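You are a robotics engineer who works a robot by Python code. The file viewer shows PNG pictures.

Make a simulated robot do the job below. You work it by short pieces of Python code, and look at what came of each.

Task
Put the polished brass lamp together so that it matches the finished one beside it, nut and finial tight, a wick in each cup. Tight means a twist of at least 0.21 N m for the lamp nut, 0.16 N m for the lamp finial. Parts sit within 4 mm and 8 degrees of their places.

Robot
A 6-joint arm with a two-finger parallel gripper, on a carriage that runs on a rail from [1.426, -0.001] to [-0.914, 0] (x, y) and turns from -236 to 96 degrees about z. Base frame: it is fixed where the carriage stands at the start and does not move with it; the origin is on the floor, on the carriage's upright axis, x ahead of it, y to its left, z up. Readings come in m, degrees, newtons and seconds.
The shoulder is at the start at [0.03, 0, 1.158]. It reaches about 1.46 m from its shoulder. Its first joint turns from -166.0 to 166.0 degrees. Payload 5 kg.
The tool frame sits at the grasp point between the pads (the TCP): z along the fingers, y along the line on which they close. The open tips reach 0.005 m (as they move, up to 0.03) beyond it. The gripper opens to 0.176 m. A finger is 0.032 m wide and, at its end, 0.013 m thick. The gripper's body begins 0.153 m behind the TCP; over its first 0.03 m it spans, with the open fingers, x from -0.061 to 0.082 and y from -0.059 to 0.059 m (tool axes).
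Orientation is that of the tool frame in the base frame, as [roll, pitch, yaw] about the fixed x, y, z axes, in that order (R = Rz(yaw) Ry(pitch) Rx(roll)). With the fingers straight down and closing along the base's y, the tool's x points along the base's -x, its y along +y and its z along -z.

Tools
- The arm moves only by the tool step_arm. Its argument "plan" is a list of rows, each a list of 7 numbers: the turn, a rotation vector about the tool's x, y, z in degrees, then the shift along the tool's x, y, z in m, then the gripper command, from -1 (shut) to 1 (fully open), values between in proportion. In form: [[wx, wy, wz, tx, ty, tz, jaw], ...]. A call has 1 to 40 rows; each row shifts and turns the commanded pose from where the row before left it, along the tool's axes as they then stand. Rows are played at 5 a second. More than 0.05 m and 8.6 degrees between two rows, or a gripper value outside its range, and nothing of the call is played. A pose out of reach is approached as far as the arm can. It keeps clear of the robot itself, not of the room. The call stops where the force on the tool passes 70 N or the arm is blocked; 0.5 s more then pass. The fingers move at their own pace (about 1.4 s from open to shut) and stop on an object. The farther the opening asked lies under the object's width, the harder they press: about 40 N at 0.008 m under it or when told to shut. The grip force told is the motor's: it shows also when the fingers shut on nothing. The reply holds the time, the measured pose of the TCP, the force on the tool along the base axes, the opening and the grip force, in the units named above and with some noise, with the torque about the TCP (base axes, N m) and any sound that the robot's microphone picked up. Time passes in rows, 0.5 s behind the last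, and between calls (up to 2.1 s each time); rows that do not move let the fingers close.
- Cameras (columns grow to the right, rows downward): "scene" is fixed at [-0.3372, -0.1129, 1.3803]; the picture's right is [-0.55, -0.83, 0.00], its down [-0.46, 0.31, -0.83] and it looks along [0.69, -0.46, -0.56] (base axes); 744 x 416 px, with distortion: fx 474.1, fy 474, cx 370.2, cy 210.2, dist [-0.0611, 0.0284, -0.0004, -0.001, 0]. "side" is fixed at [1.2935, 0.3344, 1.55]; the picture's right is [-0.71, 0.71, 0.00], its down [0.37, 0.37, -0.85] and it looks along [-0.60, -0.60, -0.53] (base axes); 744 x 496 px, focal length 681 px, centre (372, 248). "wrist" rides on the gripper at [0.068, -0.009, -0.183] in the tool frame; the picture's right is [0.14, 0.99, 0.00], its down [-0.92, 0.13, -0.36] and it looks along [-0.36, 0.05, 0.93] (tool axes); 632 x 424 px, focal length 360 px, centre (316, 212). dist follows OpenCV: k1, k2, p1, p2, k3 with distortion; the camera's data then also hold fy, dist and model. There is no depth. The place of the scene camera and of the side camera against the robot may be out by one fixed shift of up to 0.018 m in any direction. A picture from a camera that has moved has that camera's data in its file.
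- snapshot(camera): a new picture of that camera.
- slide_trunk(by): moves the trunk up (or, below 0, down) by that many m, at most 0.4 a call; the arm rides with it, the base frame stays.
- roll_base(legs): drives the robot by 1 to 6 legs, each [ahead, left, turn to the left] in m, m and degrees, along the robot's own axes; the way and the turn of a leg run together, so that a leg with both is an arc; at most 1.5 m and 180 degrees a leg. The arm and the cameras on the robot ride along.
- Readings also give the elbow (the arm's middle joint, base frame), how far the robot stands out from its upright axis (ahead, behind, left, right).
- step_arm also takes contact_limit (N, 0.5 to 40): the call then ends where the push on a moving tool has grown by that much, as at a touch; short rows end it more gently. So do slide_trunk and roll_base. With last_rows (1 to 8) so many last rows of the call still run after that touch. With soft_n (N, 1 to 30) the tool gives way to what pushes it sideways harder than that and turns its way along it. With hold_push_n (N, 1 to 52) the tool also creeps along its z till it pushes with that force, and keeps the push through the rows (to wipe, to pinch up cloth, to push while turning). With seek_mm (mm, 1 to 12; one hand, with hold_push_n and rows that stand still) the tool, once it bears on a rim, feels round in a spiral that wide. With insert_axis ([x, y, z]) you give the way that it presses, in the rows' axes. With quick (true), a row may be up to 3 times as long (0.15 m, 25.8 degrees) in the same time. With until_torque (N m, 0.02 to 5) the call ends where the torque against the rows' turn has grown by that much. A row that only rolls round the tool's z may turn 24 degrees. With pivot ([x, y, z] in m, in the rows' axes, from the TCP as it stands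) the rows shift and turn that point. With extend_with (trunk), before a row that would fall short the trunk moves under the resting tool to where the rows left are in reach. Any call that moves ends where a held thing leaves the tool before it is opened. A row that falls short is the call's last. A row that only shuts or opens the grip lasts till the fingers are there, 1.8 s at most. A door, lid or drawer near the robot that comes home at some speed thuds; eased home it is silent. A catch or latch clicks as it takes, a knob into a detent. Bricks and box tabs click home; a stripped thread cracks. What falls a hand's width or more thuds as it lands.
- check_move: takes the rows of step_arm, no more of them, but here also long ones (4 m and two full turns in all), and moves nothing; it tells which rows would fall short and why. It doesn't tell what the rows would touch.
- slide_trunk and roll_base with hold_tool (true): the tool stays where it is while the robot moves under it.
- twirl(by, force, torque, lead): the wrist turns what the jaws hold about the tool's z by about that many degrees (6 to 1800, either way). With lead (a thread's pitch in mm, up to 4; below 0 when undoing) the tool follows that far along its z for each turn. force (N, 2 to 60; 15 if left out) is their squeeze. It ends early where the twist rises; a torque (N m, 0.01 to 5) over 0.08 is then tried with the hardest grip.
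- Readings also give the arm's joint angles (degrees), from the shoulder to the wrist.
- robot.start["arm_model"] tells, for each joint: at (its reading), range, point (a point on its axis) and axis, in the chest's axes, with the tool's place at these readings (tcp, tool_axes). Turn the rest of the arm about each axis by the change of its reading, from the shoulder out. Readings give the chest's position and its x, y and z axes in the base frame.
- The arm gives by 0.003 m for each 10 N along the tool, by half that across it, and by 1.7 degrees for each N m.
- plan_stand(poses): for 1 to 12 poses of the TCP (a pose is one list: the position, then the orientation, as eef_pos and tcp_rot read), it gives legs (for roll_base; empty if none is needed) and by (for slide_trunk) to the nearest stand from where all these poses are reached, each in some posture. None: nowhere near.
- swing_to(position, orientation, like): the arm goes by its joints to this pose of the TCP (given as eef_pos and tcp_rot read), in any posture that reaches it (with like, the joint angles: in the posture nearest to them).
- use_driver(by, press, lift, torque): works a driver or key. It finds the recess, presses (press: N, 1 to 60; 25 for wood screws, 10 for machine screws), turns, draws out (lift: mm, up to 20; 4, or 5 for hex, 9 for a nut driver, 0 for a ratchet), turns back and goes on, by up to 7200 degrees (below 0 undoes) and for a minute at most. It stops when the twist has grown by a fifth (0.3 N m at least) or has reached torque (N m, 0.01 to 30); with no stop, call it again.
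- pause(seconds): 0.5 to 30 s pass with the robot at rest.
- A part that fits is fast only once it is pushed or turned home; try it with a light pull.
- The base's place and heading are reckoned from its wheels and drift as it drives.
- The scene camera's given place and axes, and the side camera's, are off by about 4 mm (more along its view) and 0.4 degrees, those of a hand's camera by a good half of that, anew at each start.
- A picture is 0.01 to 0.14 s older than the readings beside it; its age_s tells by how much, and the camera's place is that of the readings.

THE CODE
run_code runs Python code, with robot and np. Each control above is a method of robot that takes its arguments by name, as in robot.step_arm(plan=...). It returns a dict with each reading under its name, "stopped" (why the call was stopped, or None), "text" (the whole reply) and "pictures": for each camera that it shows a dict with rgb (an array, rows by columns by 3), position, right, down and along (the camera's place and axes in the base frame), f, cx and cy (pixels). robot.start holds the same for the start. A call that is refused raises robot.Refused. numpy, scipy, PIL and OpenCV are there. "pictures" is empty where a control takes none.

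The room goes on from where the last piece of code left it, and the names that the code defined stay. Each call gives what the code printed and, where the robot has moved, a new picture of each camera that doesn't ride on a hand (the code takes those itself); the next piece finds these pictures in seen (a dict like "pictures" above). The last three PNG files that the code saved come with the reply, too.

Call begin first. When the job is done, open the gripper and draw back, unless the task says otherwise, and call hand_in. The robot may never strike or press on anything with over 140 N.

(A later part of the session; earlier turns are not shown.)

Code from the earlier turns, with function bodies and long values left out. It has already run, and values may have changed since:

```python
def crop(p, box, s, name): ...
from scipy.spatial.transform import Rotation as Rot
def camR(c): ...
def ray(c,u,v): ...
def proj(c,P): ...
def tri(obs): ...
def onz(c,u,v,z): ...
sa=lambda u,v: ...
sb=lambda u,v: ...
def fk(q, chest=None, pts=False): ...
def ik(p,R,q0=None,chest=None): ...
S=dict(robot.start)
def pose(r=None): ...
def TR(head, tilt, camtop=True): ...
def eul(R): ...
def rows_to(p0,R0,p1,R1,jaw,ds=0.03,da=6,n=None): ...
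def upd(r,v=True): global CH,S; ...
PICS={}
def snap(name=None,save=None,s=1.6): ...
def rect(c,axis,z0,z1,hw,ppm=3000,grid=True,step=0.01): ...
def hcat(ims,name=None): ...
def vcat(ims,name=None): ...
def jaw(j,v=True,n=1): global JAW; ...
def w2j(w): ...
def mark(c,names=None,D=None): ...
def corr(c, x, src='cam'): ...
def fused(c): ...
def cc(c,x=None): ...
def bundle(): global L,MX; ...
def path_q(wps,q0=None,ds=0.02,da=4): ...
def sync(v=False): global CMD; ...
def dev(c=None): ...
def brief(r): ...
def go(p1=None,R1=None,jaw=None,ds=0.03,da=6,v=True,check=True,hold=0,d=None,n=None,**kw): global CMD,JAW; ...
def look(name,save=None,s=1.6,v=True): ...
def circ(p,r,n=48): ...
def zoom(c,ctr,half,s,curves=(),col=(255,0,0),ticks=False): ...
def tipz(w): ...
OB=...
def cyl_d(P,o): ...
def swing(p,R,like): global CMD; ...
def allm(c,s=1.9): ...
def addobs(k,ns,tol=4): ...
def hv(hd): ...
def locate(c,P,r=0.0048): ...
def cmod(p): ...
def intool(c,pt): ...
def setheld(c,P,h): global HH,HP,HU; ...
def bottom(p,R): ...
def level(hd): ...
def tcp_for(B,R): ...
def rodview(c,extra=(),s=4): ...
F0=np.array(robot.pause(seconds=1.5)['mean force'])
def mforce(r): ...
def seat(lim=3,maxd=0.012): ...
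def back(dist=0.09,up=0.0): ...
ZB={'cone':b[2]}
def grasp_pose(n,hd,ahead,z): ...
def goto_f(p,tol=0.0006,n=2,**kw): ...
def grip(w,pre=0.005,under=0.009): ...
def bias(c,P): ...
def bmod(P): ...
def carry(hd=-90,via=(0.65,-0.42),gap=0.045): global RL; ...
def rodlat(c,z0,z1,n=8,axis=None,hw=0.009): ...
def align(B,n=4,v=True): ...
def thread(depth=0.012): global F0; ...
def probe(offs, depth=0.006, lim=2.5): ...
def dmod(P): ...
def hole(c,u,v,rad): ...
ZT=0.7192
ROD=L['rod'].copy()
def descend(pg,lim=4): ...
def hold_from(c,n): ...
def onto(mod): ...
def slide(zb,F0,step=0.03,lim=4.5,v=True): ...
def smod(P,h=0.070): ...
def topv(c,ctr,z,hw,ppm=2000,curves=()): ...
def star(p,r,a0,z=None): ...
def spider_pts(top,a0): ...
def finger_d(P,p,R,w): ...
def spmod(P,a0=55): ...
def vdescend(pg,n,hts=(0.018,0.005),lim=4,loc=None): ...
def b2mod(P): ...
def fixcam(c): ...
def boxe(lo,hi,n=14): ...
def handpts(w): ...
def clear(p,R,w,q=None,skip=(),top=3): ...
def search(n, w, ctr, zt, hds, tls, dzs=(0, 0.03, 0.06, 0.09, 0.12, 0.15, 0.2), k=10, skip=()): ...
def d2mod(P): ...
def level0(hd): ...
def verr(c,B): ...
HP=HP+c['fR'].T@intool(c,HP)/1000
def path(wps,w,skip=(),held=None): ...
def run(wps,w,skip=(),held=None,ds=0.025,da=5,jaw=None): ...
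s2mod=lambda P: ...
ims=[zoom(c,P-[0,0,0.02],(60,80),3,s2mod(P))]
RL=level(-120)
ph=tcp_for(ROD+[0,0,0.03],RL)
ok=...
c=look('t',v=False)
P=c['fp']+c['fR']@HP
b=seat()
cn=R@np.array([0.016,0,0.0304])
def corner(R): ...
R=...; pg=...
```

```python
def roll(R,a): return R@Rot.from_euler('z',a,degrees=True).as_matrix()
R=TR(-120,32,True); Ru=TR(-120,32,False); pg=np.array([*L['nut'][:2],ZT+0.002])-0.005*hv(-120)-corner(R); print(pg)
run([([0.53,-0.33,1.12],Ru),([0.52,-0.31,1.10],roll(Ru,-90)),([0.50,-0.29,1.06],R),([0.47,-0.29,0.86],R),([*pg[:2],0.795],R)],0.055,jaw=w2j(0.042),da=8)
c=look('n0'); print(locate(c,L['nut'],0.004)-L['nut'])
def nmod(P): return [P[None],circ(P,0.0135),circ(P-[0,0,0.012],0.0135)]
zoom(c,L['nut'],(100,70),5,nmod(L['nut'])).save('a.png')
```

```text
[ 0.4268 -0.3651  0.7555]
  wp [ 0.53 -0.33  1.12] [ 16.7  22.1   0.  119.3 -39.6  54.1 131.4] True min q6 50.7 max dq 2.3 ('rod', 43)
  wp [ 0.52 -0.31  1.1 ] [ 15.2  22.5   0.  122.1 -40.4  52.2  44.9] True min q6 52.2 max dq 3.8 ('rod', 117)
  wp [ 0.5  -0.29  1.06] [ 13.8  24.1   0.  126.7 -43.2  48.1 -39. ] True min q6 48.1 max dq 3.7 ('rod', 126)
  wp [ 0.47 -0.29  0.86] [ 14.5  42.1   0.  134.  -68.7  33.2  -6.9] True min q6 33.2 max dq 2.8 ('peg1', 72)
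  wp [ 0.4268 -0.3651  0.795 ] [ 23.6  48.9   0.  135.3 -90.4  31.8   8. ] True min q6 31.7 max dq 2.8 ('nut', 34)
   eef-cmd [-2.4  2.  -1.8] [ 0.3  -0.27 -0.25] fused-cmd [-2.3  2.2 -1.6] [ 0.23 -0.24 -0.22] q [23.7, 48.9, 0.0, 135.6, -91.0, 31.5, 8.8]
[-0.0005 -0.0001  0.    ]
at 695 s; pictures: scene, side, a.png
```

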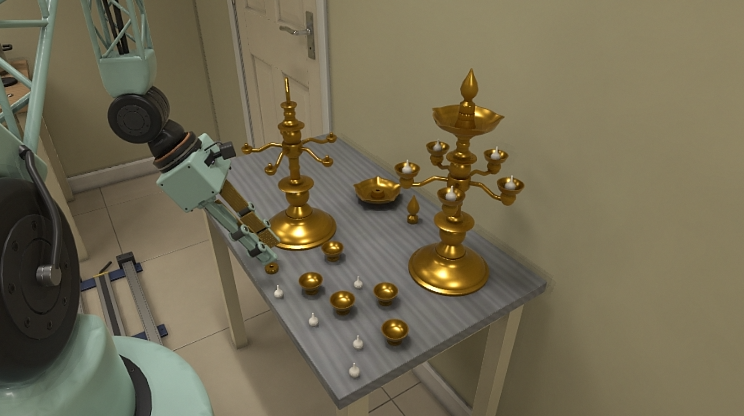

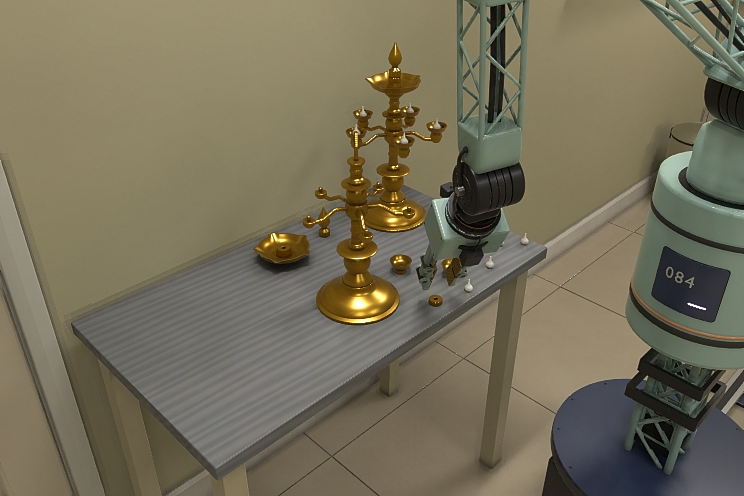

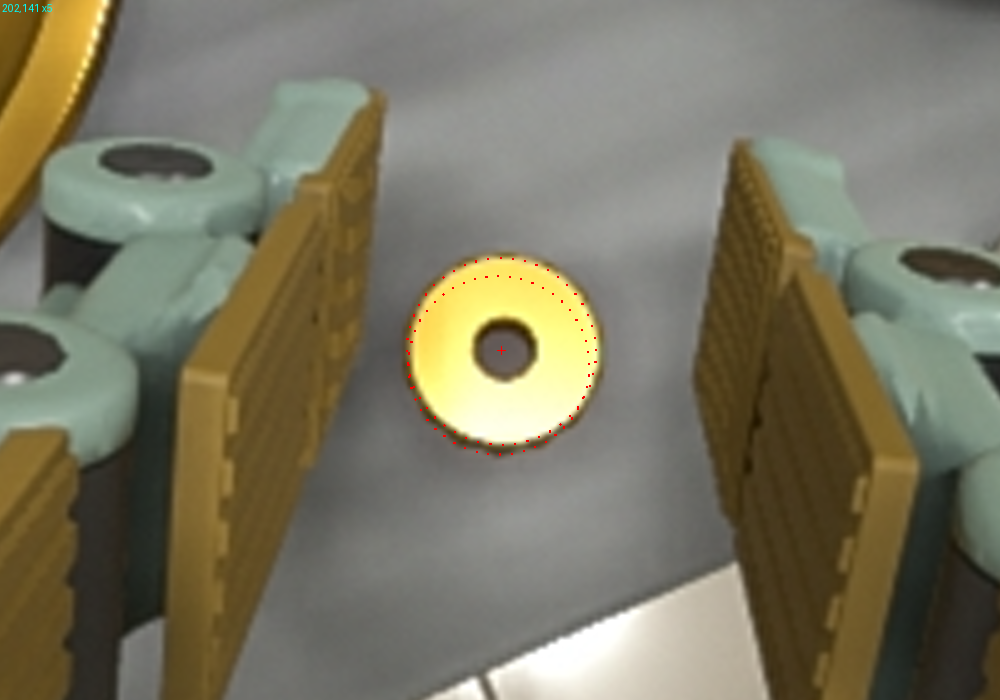

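```python
c=vdescend(pg,'nut',hts=(0.018,0.005)); grip(0.027,pre=0.005); c=look('n1'); P=hold_from(c,'nut')
go(d=[0,0,0.008],ds=0.003,hold=3); c=look('t',v=False); print(intool(c,HP)); assert np.linalg.norm(intool(c,HP))<1.0
del OB['nut']; Rg=CMD[1]; tgt=np.array([0.76,-0.44,ZT]); pt_=tcp_for(tgt,Rg)
run([([*CMD[0][:2],0.79],Rg),([0.47,-0.30,0.82],Rg),([0.68,-0.32,0.82],Rg),(pt_+[0,0,0.03],Rg)],0.027,held=0.014,ds=0.02)
c=look('t',v=False); g=bottom(c['fp'],c['fR'])[2]-ZT; go(d=[0,0,-g+0.005],ds=0.004,contact_limit=4,v=False)
b=seat(); jaw(w2j(0.045),n=3); c=look('t',v=False); L['nut']=np.array([*b[:2],ZT+0.012]); back(0.06); c=look('n2'); L['nut']=locate(c,L['nut']); print(L['nut'])
OB['nut']=(*L['nut'][:2],0.014,ZT,0.732)
zoom(c,L['nut'],(100,70),4,nmod(L['nut'])).save('a.png')
```

```text
at [ 0.7891 -0.0639  0.7753] 
t 702.7 p [0.4269, -0.3651, 0.7559] rot [-179.8, -31.8, -120.3] F [-0.2, 0.3, 0.2] T [0.02, -0.01, -0.02] open 0.0287 grip 38.7 stop None
   > mean force: [-0.03, 0.0, -0.07]
   > stops so far: 1, the hardest at 94 N
   eef-cmd [-0.3  2.  -0.3] [ 0.09 -0.25 -0.19] fused-cmd [ 0.1  2.2 -0.1] [ 0.02 -0.21 -0.19] q [23.8, 53.1, 0.0, 134.4, -95.9, 31.8, 14.5]
seen - known [ 0.5533 -0.19    0.    ]
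HP [-0.0064 -0.0001  0.0253] h 0.012118660999702158
t 704.0 p [0.4278, -0.3662, 0.7635] rot [-179.9, -31.8, -120.3] F [-0.5, -0.6, -0.4] T [0.0, 0.0, 0.03] open 0.0287 grip 38.6 stop None
   > mean force: [0.07, 0.09, -0.47]
   > stops so far: 1, the hardest at 94 N
[0.0228 0.0543 0.    ]
  wp [ 0.4272 -0.3671  0.79  ] [ 23.8  49.4   0.  135.1 -91.   31.8   8.5] True min q6 31.8 max dq 2.7 ('peg1', 40)
  wp [ 0.47 -0.3   0.82] [ 15.5  46.3   0.  133.4 -75.1  32.1  -0.5] True min q6 31.6 max dq 2.7 ('wick1', 57)
  wp [ 0.68 -0.32  0.82] [ 12.7  51.9   0.  106.1 -47.5  43.3 -31.4] True min q6 32.5 max dq 2.8 ('peg0', 88)
  wp [ 0.7639 -0.433   0.7862] [ 18.8  59.7   0.   88.6 -44.3  48.1 -43.7] True min q6 43.7 max dq 2.0 ('base', 118)
t 715.9 p [0.7641, -0.4336, 0.7562] rot [-179.8, -31.8, -120.2] F [-0.3, 0.6, -0.2] T [-0.01, -0.01, -0.02] open 0.0287 grip 38.3 stop stopped in row 14: the force on the tool changed by as much as was asked; the commanded pose now lies on the row's line, as far along as the tool got
   > stops so far: 1, the hardest at 94 N
   > stopped in row 14: the force on the tool changed by as much as was asked; the commanded pose now lies on the row's line, as far along as the tool got
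t 716.9 p [0.7641, -0.4336, 0.7562] rot [-179.8, -31.8, -120.2] F [0.7, 0.5, -0.1] T [0.0, -0.01, 0.01] open 0.0287 grip 38.5 stop None
   > mean force: [-0.12, 0.23, 0.28]
   > stops so far: 1, the hardest at 94 N
seat [ 0.7611 -0.4398  0.7191] stopped
t 717.8 p [0.7641, -0.4336, 0.7562] rot [-179.8, -31.8, -120.2] F [0.1, 0.1, 0.1] T [-0.01, -0.04, 0.01] open 0.0453 grip 0.0 stop None
   > mean force: [-0.13, 0.25, -0.01]
   > stops so far: 1, the hardest at 94 N
   eef-cmd [-1.7 -0.4 -1.3] [ 0.02 -0.01 -0.01] fused-cmd [-1.8 -0.5 -1.1] [ 0.   -0.04  0.04] q [16.8, 58.5, 0.0, 88.1, -42.2, 49.8, -44.1]
[ 0.7597 -0.44    0.7312]
at 721 s; pictures: scene, side, a.png
```

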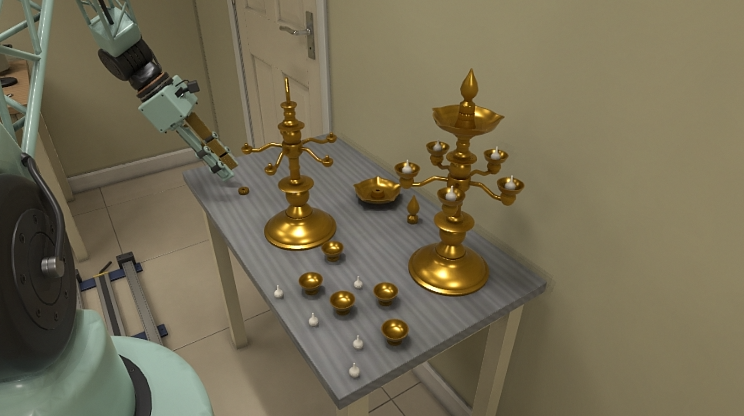

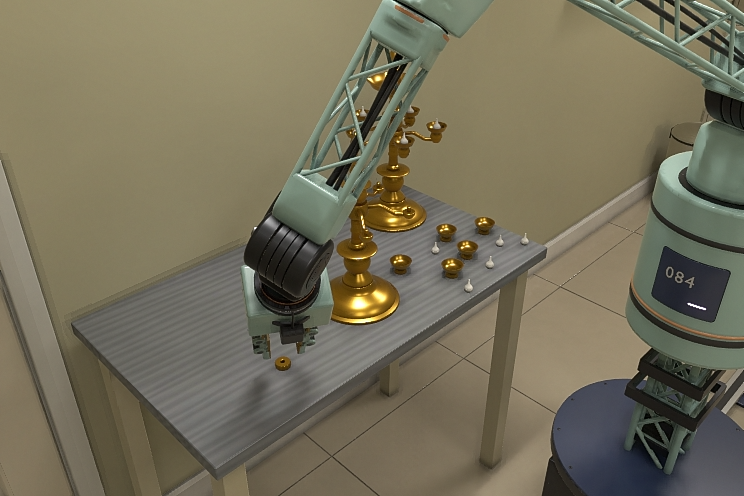

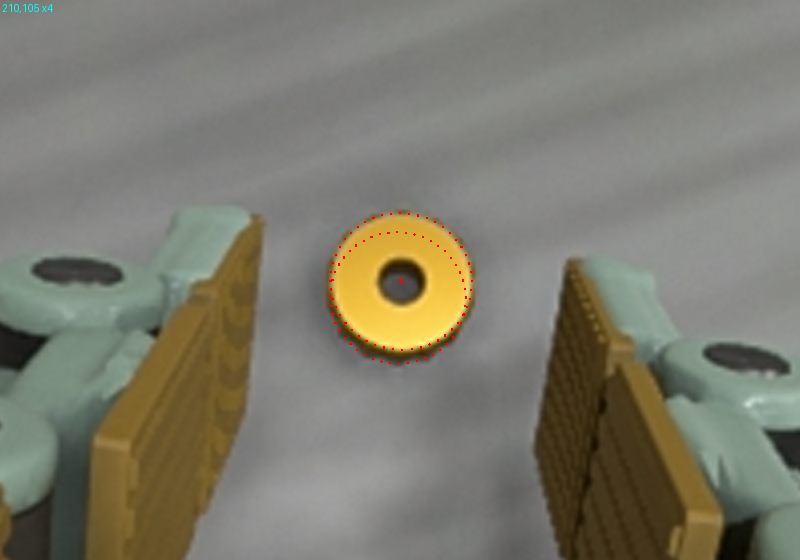

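```python
R=TR(0,0,False); pg=np.array([*L['dish'][:2],0.7687])
run([([0.78,-0.42,0.98],TR(40,0,False)),([0.76,-0.55,1.2],R),([0.60,-0.70,1.18],R),([*pg[:2],1.02],R),([*pg[:2],0.82],R)],0.045,jaw=w2j(0.044),da=6,ds=0.02)
c=look('di0'); print(locate(c,L['dish'])-L['dish'])
def dimod(P,a0): return [P[None],circ(P,0.0155),*[q[None] for q in star(P+[0,0,0.003],0.0665,a0)]]
hcat([zoom(c,L['dish'],(110,110),3,dimod(L['dish'],38)),topv(c,L['dish'],0.751,0.075,4000,[star(L['dish'],0.0665,38)])],'a.png')
```

```text
wp [ 0.78 -0.42  0.98] [ 29.2  43.7   0.   88.5   0.   47.8 -69.2] True min q6 46.6 max dq 3.7 ('nut', 63)
  wp [ 0.76 -0.55  1.2 ] [ 37.   39.9   0.   67.    0.   73.1 -37. ] True min q6 49.1 max dq 1.8 ('peg0', 145)
  wp [ 0.6  -0.7   1.18] [ 50.8  39.2   0.   70.8   0.   70.  -50.8] True min q6 70.0 max dq 1.0 ('wall', 45)
  wp [ 0.5349 -0.7173  1.02  ] [ 54.8  42.9   0.   84.3   0.   52.8 -54.8] True min q6 52.8 max dq 1.6 ('wall', 28)
  wp [ 0.5349 -0.7173  0.82  ] [ 54.8  54.4   0.   88.    0.   37.6 -54.8] True min q6 37.6 max dq 1.2 ('wall', 28)
   eef-cmd [-3.1  1.4 -1.3] [-0.   0.2  0. ] fused-cmd [-3.2  0.6 -1.3] [-0.08  0.16  0.02] q [54.9, 54.4, 0.0, 88.4, -0.2, 37.2, -54.7]
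[-0.0008 -0.0002  0.    ]
at 734 s; pictures: scene, side, a.png
```

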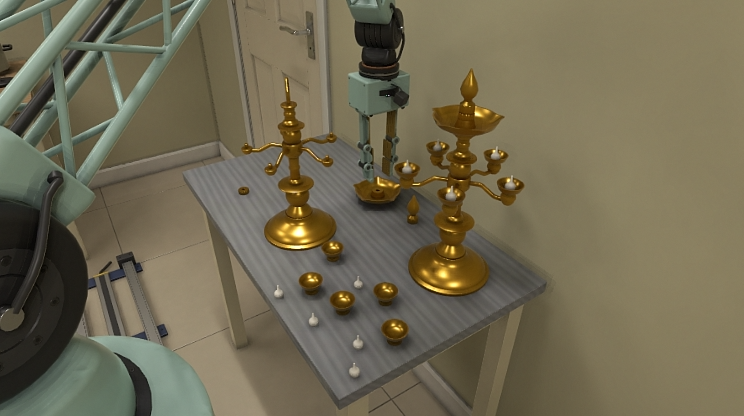

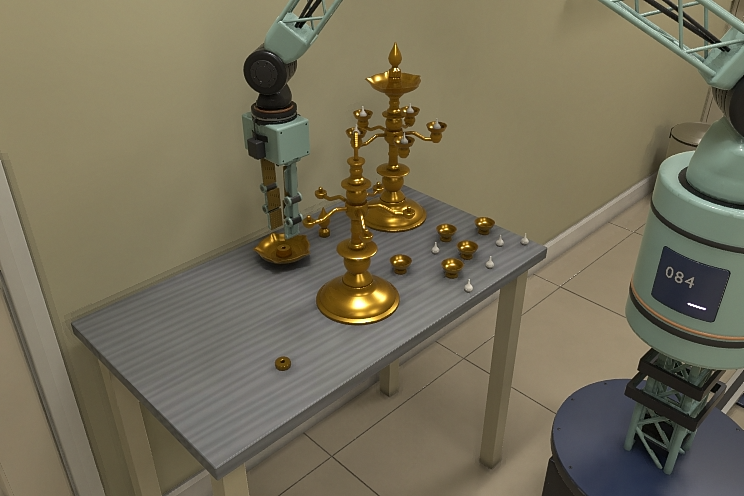

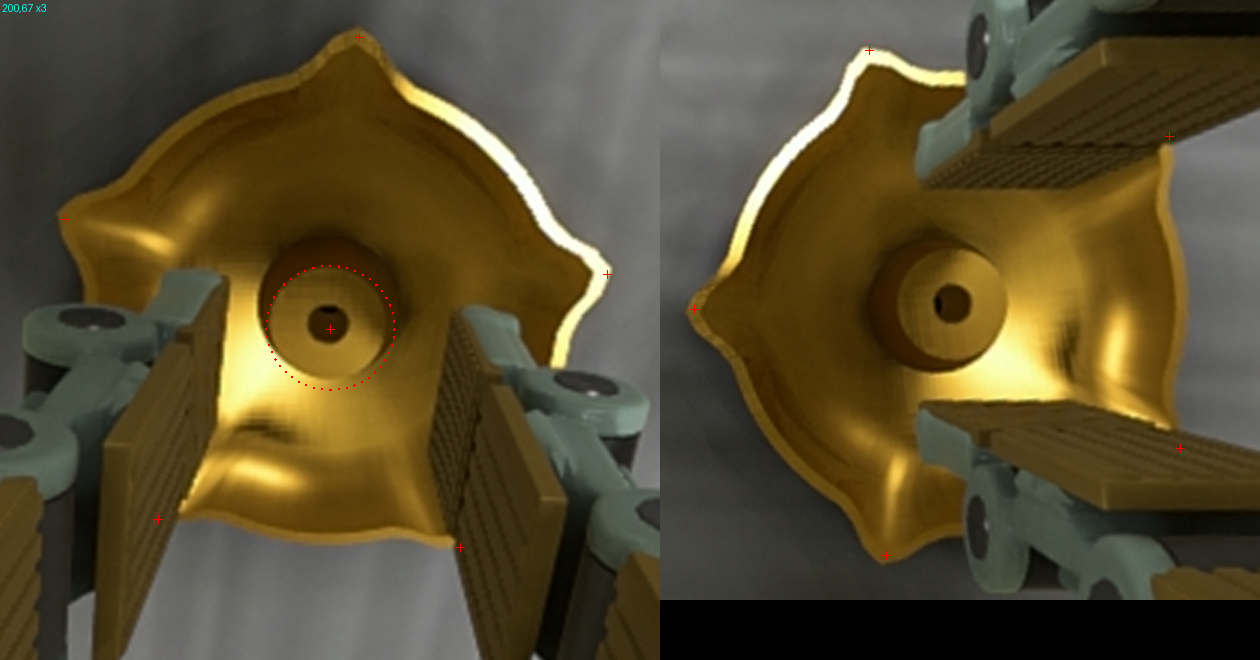

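```python
L['dish'][2]=0.7475; pg[2]=0.7675
c=vdescend(pg,'dish',hts=(0.02,0.005)); grip(0.033,pre=0.005,under=0.011); c=look('di1'); P=locate(c,L['dish']); print((P-L['dish'])*1000); setheld(c,P,P[2]-ZT); print(HP,HH)
ims=[zoom(c,P,(110,110),2.7,dimod(P,38))]
go(d=[0,0,0.008],ds=0.002,hold=4); upd(robot.pause(seconds=3),False); c=look('t',v=False); print(intool(c,HP)); P=c['fp']+c['fR']@HP
ims.append(zoom(c,P,(110,110),2.7,dimod(P,38))); hcat(ims,'a.png')
```

```text
at [-1.3091 -0.0189  0.2589] 
t 742.4 p [0.5346, -0.7167, 0.7674] rot [-180.0, -0.2, -180.0] F [-0.1, -0.6, 0.3] T [0.03, -0.02, 0.01] open 0.0323 grip 37.9 stop None
   > mean force: [0.03, -0.25, 0.26]
   > stops so far: 1, the hardest at 94 N
   eef-cmd [-0.   2.3 -1.9] [-0.   0.2  0. ] fused-cmd [-0.4  1.5 -1.5] [-0.06  0.14  0.06] q [54.9, 57.9, 0.0, 87.8, -0.2, 34.4, -54.7]
[0.0174 0.8105 0.    ]
[-0.0007  0.0011  0.0203] 0.028300000000000103
t 744.3 p [0.5349, -0.7169, 0.7744] rot [-179.8, -0.2, -179.9] F [0.5, 0.9, -3.8] T [-0.05, 0.0, -0.05] open 0.028 grip 23.4 stop None
   > mean force: [0.2, -0.73, -2.63]
   > stops so far: 1, the hardest at 94 N
[-0.8295 -0.3937  0.    ]
at 747 s; pictures: scene, side, a.png
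```

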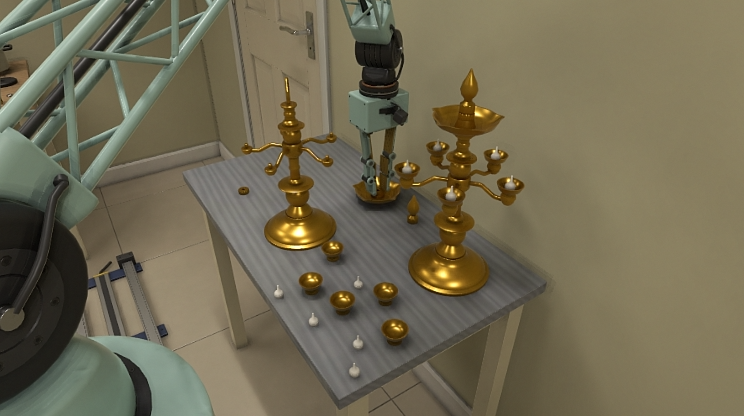

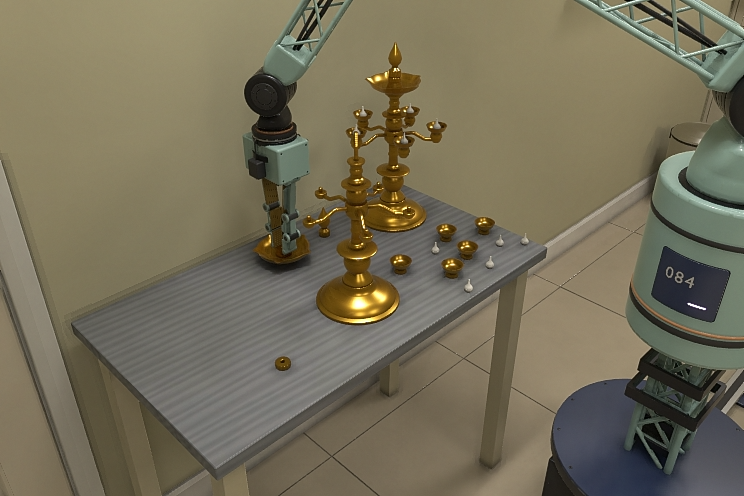

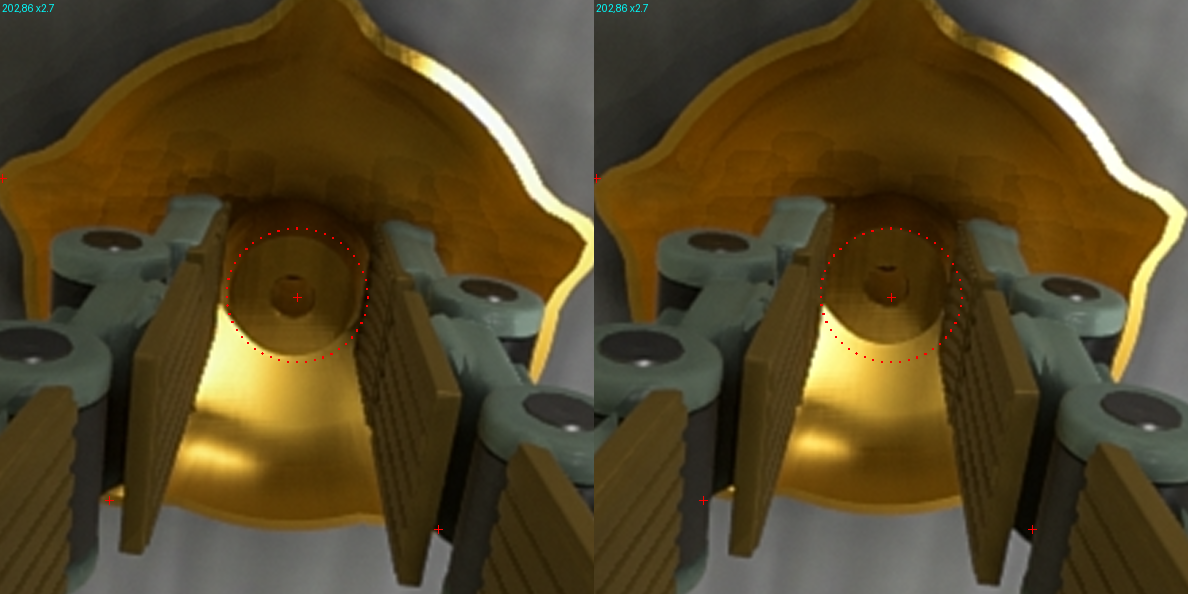

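```python
upd(robot.pause(seconds=1.5))
r=go(d=[0,0,-0.002],ds=0.0005,contact_limit=3,v=False)
jaw(w2j(0.044),n=3); go(d=[0,0,0.05],ds=0.01,v=False,hold=2); jaw(w2j(0.14),n=5,v=False); c=look('di2')
P=locate(c,L['dish']); print((P-L['dish'])*1000); L['dish']=P
topv(c,P,0.7505,0.08,6000,[star(P,0.0665,38),circ(P,0.058,90),P[None]]).save('a.png')
```

```text
t 748.8 p [0.5348, -0.7169, 0.7744] rot [-179.8, -0.2, -179.9] F [0.0, -0.6, -1.7] T [0.02, -0.01, -0.02] open 0.028 grip 23.5 stop None
   > mean force: [-0.41, 0.03, -2.81]
   > stops so far: 1, the hardest at 94 N
t 750.5 p [0.5348, -0.7169, 0.7744] rot [-179.8, -0.2, -179.9] F [0.8, -0.1, 0.3] T [0.03, 0.04, -0.02] open 0.028 grip 22.8 stop stopped in row 5: the force on the tool changed by as much as was asked; the commanded pose now lies on the row's line, as far along as the tool got
   > stops so far: 1, the hardest at 94 N
   > stopped in row 5: the force on the tool changed by as much as was asked; the commanded pose now lies on the row's line, as far along as the tool got
t 751.5 p [0.5348, -0.7168, 0.7743] rot [-179.8, -0.2, -179.9] F [-1.0, -0.5, -0.8] T [0.01, 0.01, -0.02] open 0.0443 grip 0.0 stop None
   > mean force: [-0.14, 0.2, -0.17]
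   > stops so far: 1, the hardest at 94 N
   eef-cmd [-1.9 -1.2 -1.5] [-0.03  0.01  0.04] fused-cmd [-1.3 -1.  -1.1] [ 0.02 -0.03 -0.01] q [54.9, 54.2, 0.0, 88.0, -0.3, 37.9, -54.7]
[ 0.9169 -0.4369  0.    ]
at 755 s; pictures: scene, side, a.png
```

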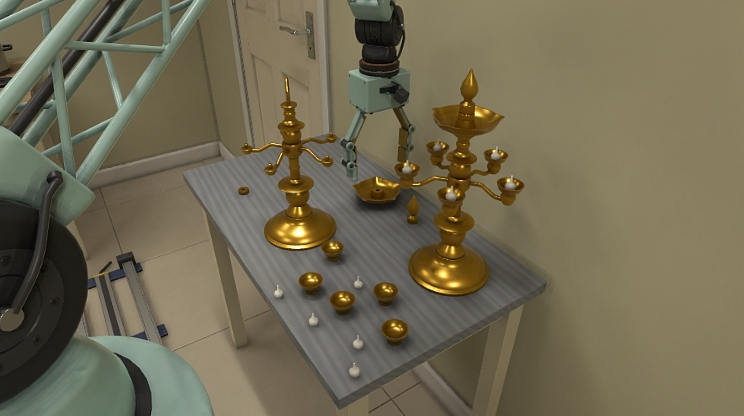

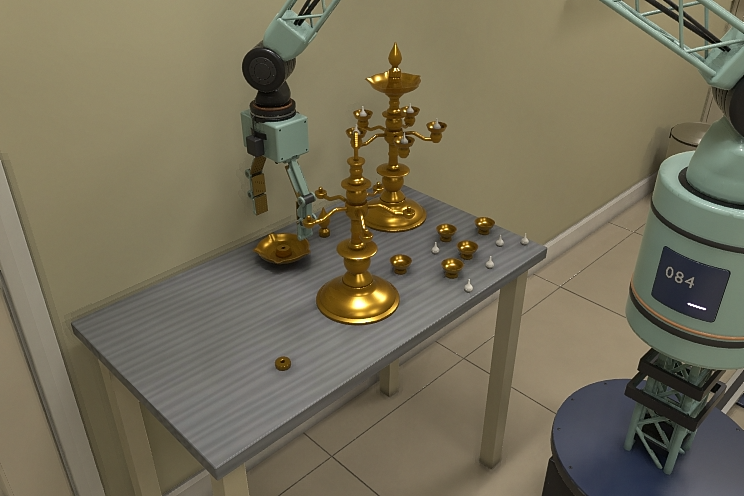

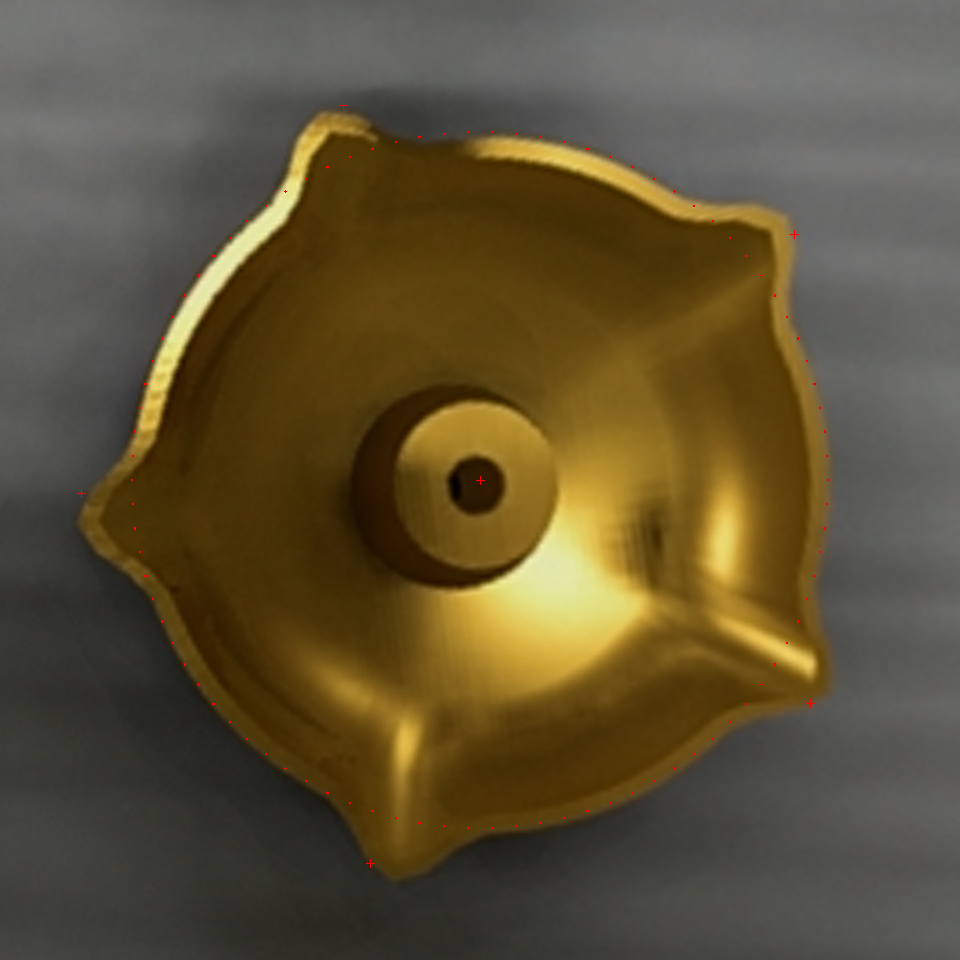

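```python
L['dish']=L['dish']+[-0.0005,-0.0007,0]
R=TR(5.6,0,False); pg=np.array([*L['dish'][:2],0.763])+0.0095*hv(5.6); print(clear(pg,R,0.132,skip=('dish','table')))
go([*pg[:2],0.81],R,jaw=w2j(0.132),ds=0.01,hold=2,v=False)
c=vdescend(pg,'dish',hts=(0.025,0.005)); jaw(w2j(0.122),n=2,v=False); jaw(w2j(0.105),n=4); c=look('di3'); P=locate(c,L['dish']); print((P-L['dish'])*1000); setheld(c,P,P[2]-ZT); print(HP,HH)
ims=[zoom(c,P,(140,130),2.2,dimod(P,41.6))]
go(d=[0,0,0.008],ds=0.002,hold=4); upd(robot.pause(seconds=3)); c=look('di4',v=False); print(intool(c,HP)); P=c['fp']+c['fR']@HP
ims.append(zoom(c,P,(140,130),2.2,dimod(P,41.6))); hcat(ims,'a.png')
```

```text
[('wall', 13), ('peg3', 52), ('base', 62)]
at [ 0.256  -0.2323 -0.4994] 
t 763.8 p [0.5452, -0.7175, 0.7628] rot [180.0, -0.2, -174.8] F [0.2, 0.0, -0.1] T [-0.02, -0.01, 0.01] open 0.1243 grip 37.9 stop None
   > mean force: [-0.16, -0.01, 0.32]
   > stops so far: 1, the hardest at 94 N
   eef-cmd [-1.3 -1.8  0.6] [-0.02  0.2  -0.4 ] fused-cmd [-1.4 -2.1  0.6] [ 0.02  0.17 -0.39] q [54.3, 58.6, 0.0, 86.5, -0.2, 35.0, -59.3]
[ 0.1091 -0.3467  0.    ]
[ 0.0097 -0.0001  0.0153] 0.028300000000000103
t 765.7 p [0.5461, -0.717, 0.7713] rot [180.0, -0.1, -174.8] F [0.4, -0.3, -6.3] T [0.04, -0.03, -0.05] open 0.1243 grip 38.4 stop None
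   > mean force: [-0.02, -0.02, -5.61]
   > stops so far: 1, the hardest at 94 N
t 768.7 p [0.546, -0.7169, 0.7713] rot [180.0, -0.1, -174.8] F [0.0, -0.6, -5.5] T [0.03, -0.03, -0.01] open 0.1243 grip 38.0 stop None
   > mean force: [-0.15, 0.05, -6.02]
   > stops so far: 1, the hardest at 94 N
[0.0117 0.0078 0.    ]
at 769 s; pictures: scene, side, a.png
```

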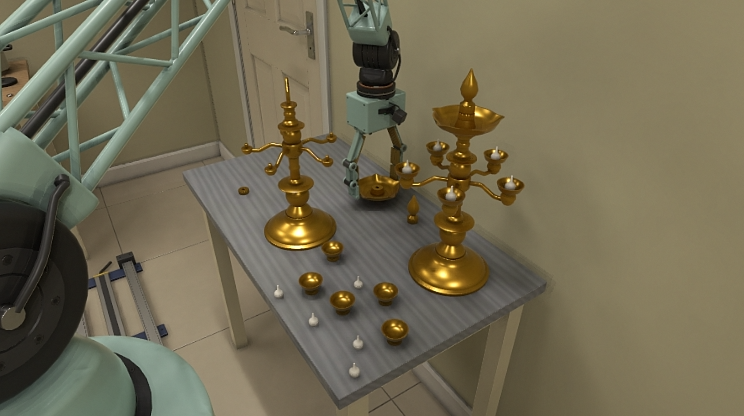

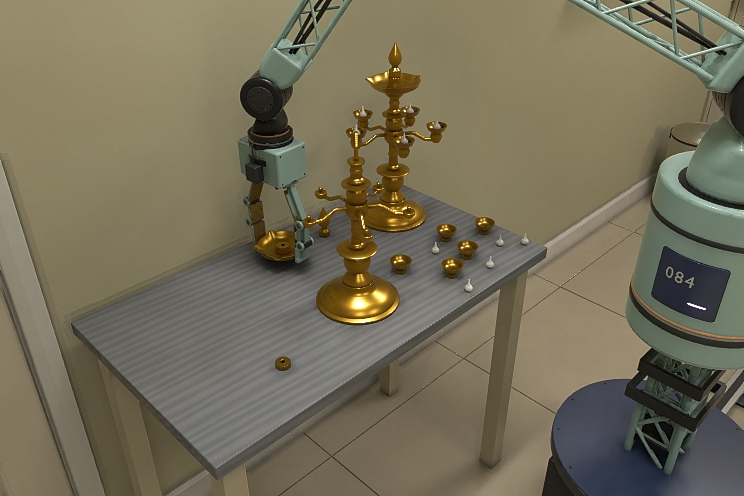

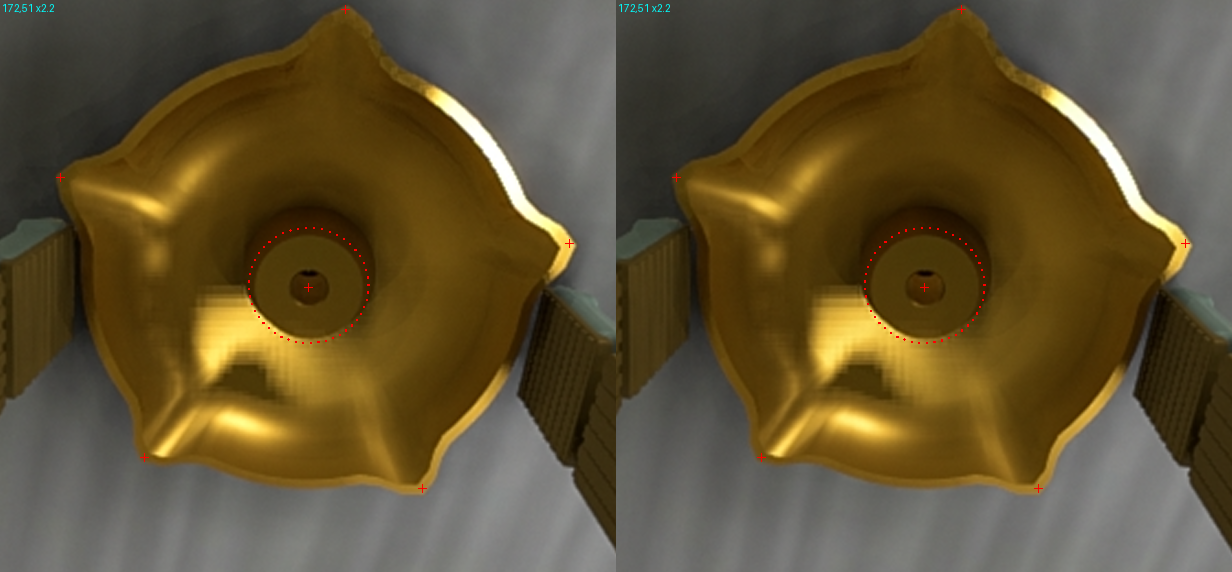

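```python
del OB['dish']; sync(); USELAT=False
RL=level0(5.2-21.6); ph=tcp_for(ROD+[0,0,0.03],RL); p=CMD[0]
run([([*p[:2],0.82],CMD[1]),([p[0]+0.02,p[1]+0.005,1.0],CMD[1]),([p[0]+0.02,p[1]+0.03,ph[2]+0.005],CMD[1]),(ph,RL)],0.124,held=0.067,ds=0.012,da=3)
c=look('h1'); P=c['fp']+c['fR']@HP; print('off',(bottom(c['fp'],c['fR'])-ROD)*1000,'in tool',intool(c,HP),S['opening'])
zoom(c,P,(140,130),3,dimod(P,20)).save('a.png')
```

```text
wp [ 0.5462 -0.717   0.82  ] [ 54.2  54.8   0.   86.9  -0.1  38.4 -59.3] True min q6 36.1 max dq 0.8 ('wall', 18)
  wp [ 0.5662 -0.712   1.    ] [ 53.   45.    0.   82.5  -0.1  52.5 -58.1] True min q6 39.3 max dq 1.2 ('wall', 18)
  wp [ 0.5662 -0.687   1.1614] [ 52.   36.8   0.   77.8  -0.1  65.4 -57.1] True min q6 53.6 max dq 1.3 ('wall', 25)
  wp [ 0.5357 -0.4928  1.1564] [ 44.2  23.7   0.  102.9  -0.1  53.6 -27.8] True min q6 53.6 max dq 2.2 ('held-rod', 33)
   eef-cmd [-2.8  0.8  2.1] [ 0.26 -0.04  0.4 ] fused-cmd [-2.2  0.9  1.9] [ 0.22 -0.08  0.37] q [44.4, 23.5, 0.0, 102.9, 0.1, 53.8, -28.5]
off [-2.1204  0.9703 31.9333] in tool [-0.0446  0.2625  0.    ] 0.1243
at 781 s; pictures: scene, side, a.png
```

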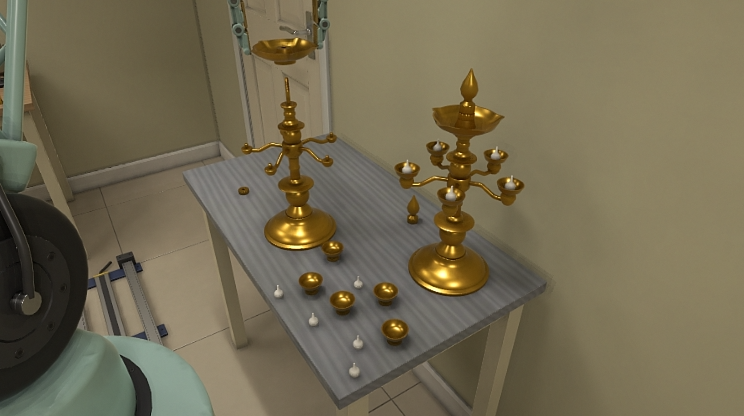

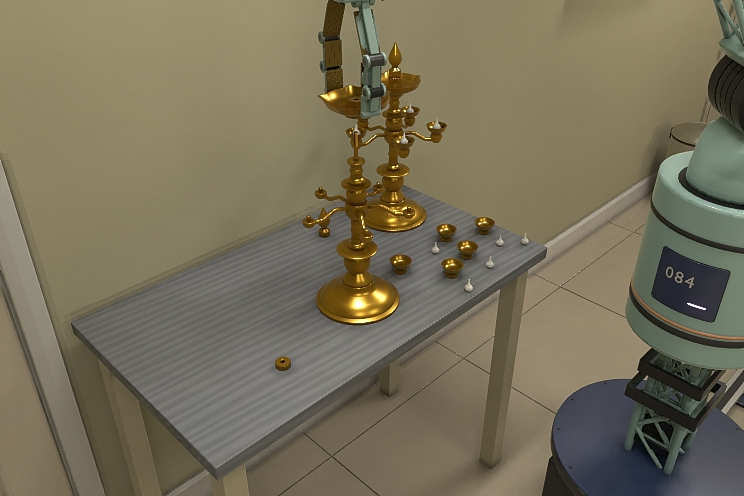

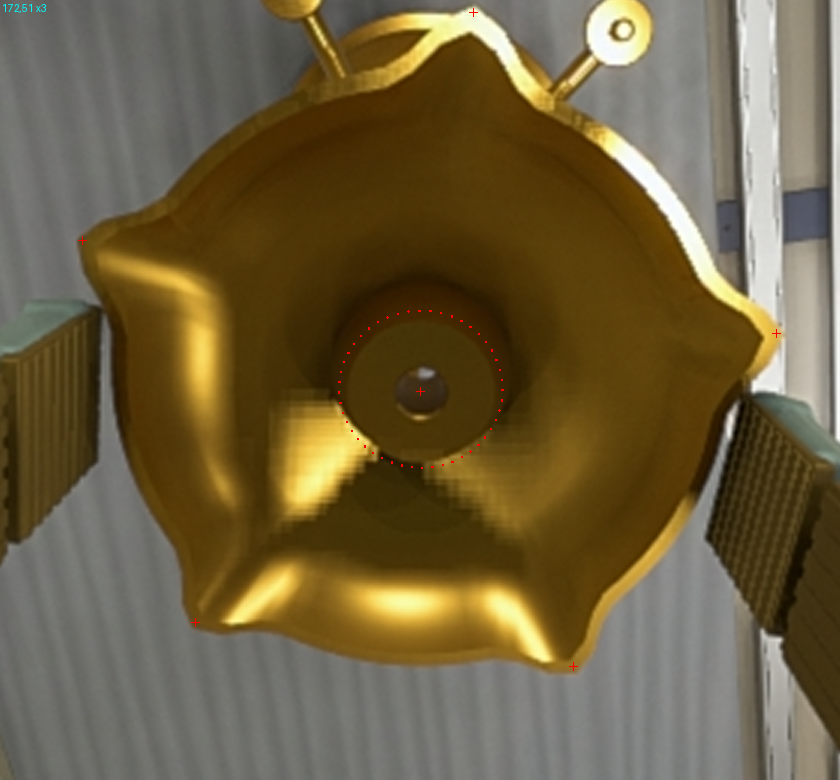

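```python
ok=onto(None); print(ok)
if ok: ok=slide(1.030,F0,step=0.02)
print(ok); c=look('t',v=False); P=c['fp']+c['fR']@HP
zoom(c,P,(140,130),3,dimod(P,20)).save('a.png')
```

```text
align err [1.18 1.05 0.29]
  align err [-0.45 -0.12  0.24]
t 786.7 p [0.5373, -0.4931, 1.1272] rot [179.7, -0.2, 164.0] F [0.4, 0.1, -6.4] T [0.01, -0.03, 0.02] open 0.1243 grip 37.5 stop stopped in row 6: the force on the tool changed by as much as was asked; the commanded pose now lies on the row's line, as far along as the tool got
   > stops so far: 1, the hardest at 94 N
   > stopped in row 6: the force on the tool changed by as much as was asked; the commanded pose now lies on the row's line, as far along as the tool got
thread [ 1.5874 -0.4901  0.8168] F [ 0.13  0.33 -0.42] in tool [0.0434 0.203  0.    ]
  probe (0, 0) at [-0.35  0.38 -5.69] free [-0.3, 0.0, -6.3]
True
  z 1.0772 e [ 0.4 -0.4] F [-0.9  0.4 -0. ] 
  z 1.0572 e [0.3 0.3] F [-0.2  0.6 -0.3] 
  z 1.0369 e [1.  0.5] F [-0.1  0.4  0.1] 
True
at 796 s; pictures: scene, side, a.png
```

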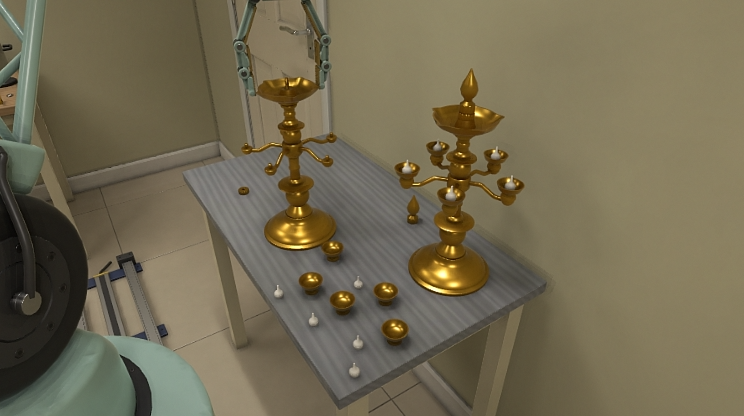

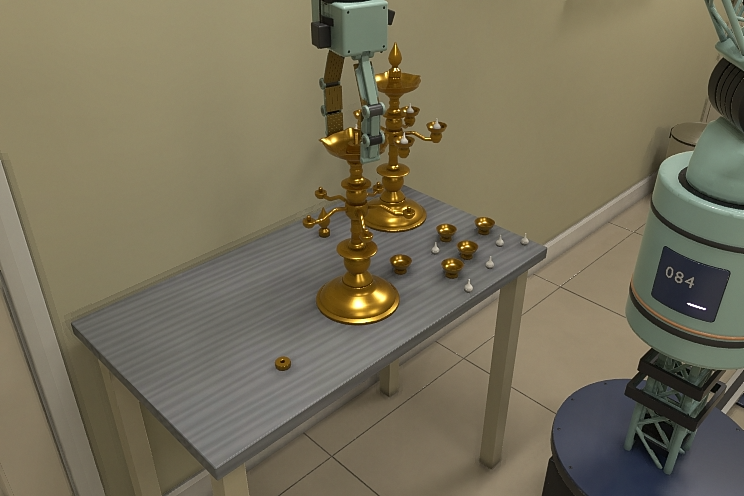

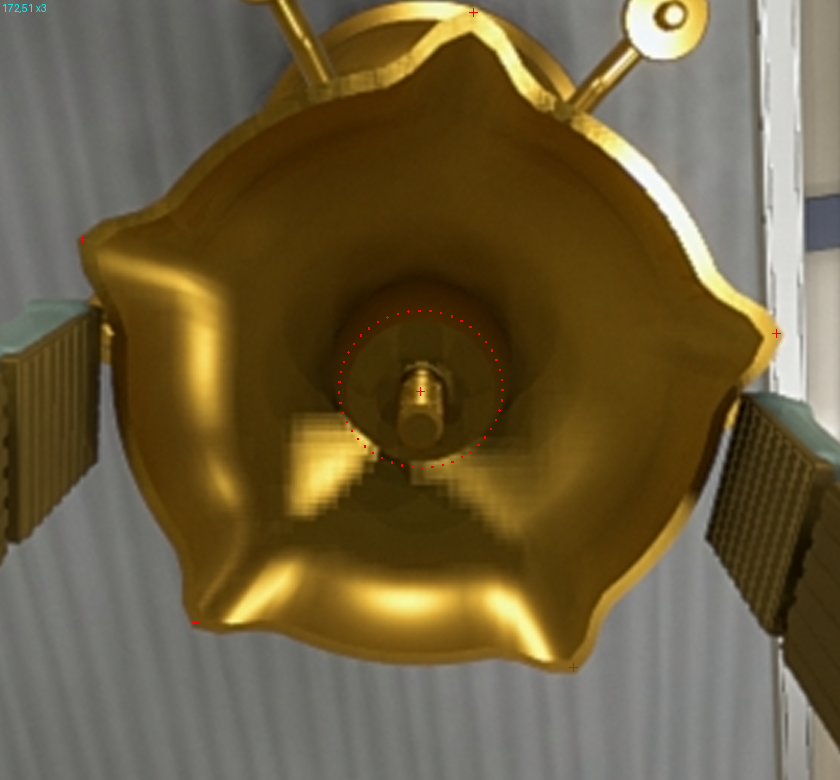

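```python
b=seat(); ZB['dish']=b[2]
jaw(w2j(0.15),n=4); r=go(d=[0,0,0.05],ds=0.004,contact_limit=4,v=False)
OB['mydish']=(*ROD[:2],0.068,1.03,1.062)
ims=[]
for i,hd in enumerate((-20,-110,70)):
    go([ROD[0],ROD[1],1.125],TR(hd,0,False),hold=4,v=False,da=8); c=look('rt%d'%i)
    ims.append(zoom(c,ROD,16,12,[circ(ROD,0.0032,24),ROD[None]]))
hcat(ims,'a.png'); c=cc(PICS['rt0'])
hcat([topv(c,ROD,1.061,0.08,3500,[star(ROD,0.0665,20)]),topv(c,ROD,0.932,0.12,2333,[star(ROD,0.098,56)])],'b.png'); print(ZB)
```

```text
t 798.5 p [0.5365, -0.4921, 1.0717] rot [179.7, -0.2, 164.0] F [-0.4, 0.5, -5.4] T [-0.03, -0.05, 0.01] open 0.1243 grip 38.2 stop stopped in row 9: the force on the tool changed by as much as was asked; the commanded pose now lies on the row's line, as far along as the tool got
   > stops so far: 1, the hardest at 94 N
   > stopped in row 9: the force on the tool changed by as much as was asked; the commanded pose now lies on the row's line, as far along as the tool got
t 799.5 p [0.5365, -0.4921, 1.0718] rot [179.7, -0.2, 164.0] F [-0.3, 0.2, -6.2] T [0.01, -0.07, 0.02] open 0.1243 grip 37.6 stop None
   > mean force: [0.08, -0.05, -6.12]
   > stops so far: 1, the hardest at 94 N
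seat [ 0.5272 -0.4891  1.0293] stopped
t 800.6 p [0.5365, -0.4921, 1.0718] rot [179.7, -0.2, 164.0] F [-0.2, 0.1, 0.8] T [0.01, 0.04, 0.02] open 0.1493 grip 0.1 stop None
   > mean force: [0.02, 0.1, -0.91]
   > stops so far: 1, the hardest at 94 N
   eef-cmd [-1.1 -0.3 -0.9] [-0.1  -0.28 -0.1 ] fused-cmd [-1.2 -0.3 -0.8] [-0.11 -0.29 -0.08] q [44.7, 24.3, 0.0, 106.3, 0.2, 49.1, -24.8]
   eef-cmd [-1.2 -0.3 -1.1] [-0.1  -0.28 -0.2 ] fused-cmd [-0.7 -0.1 -0.8] [-0.09 -0.17 -0.18] q [44.8, 24.4, 0.0, 106.2, 0.0, 49.2, 65.4]
   eef-cmd [-1.2  0.1 -1.6] [-0.01 -0.32 -0.1 ] fused-cmd [-1.2  0.3 -1. ] [-0.05 -0.31 -0.14] q [44.8, 24.4, 0.0, 106.3, 0.2, 49.1, -114.9]
{'cone': np.float64(0.7691133955169133), 'ballL': np.float64(0.7900377220195394), 'discL': np.float64(0.8356801902396848), 'spoolL': np.float64(0.8493369560878291), 'spider': np.float64(0.9189059801079456), 'ballS': np.float64(0.9452748401317514), 'discS': np.float64(0.9750066522526156), 'spoolS': np.float64(0.9874892002553395), 'dish': np.float64(1.0292975000484126)}
at 814 s; pictures: scene, side, a.png, b.png
```

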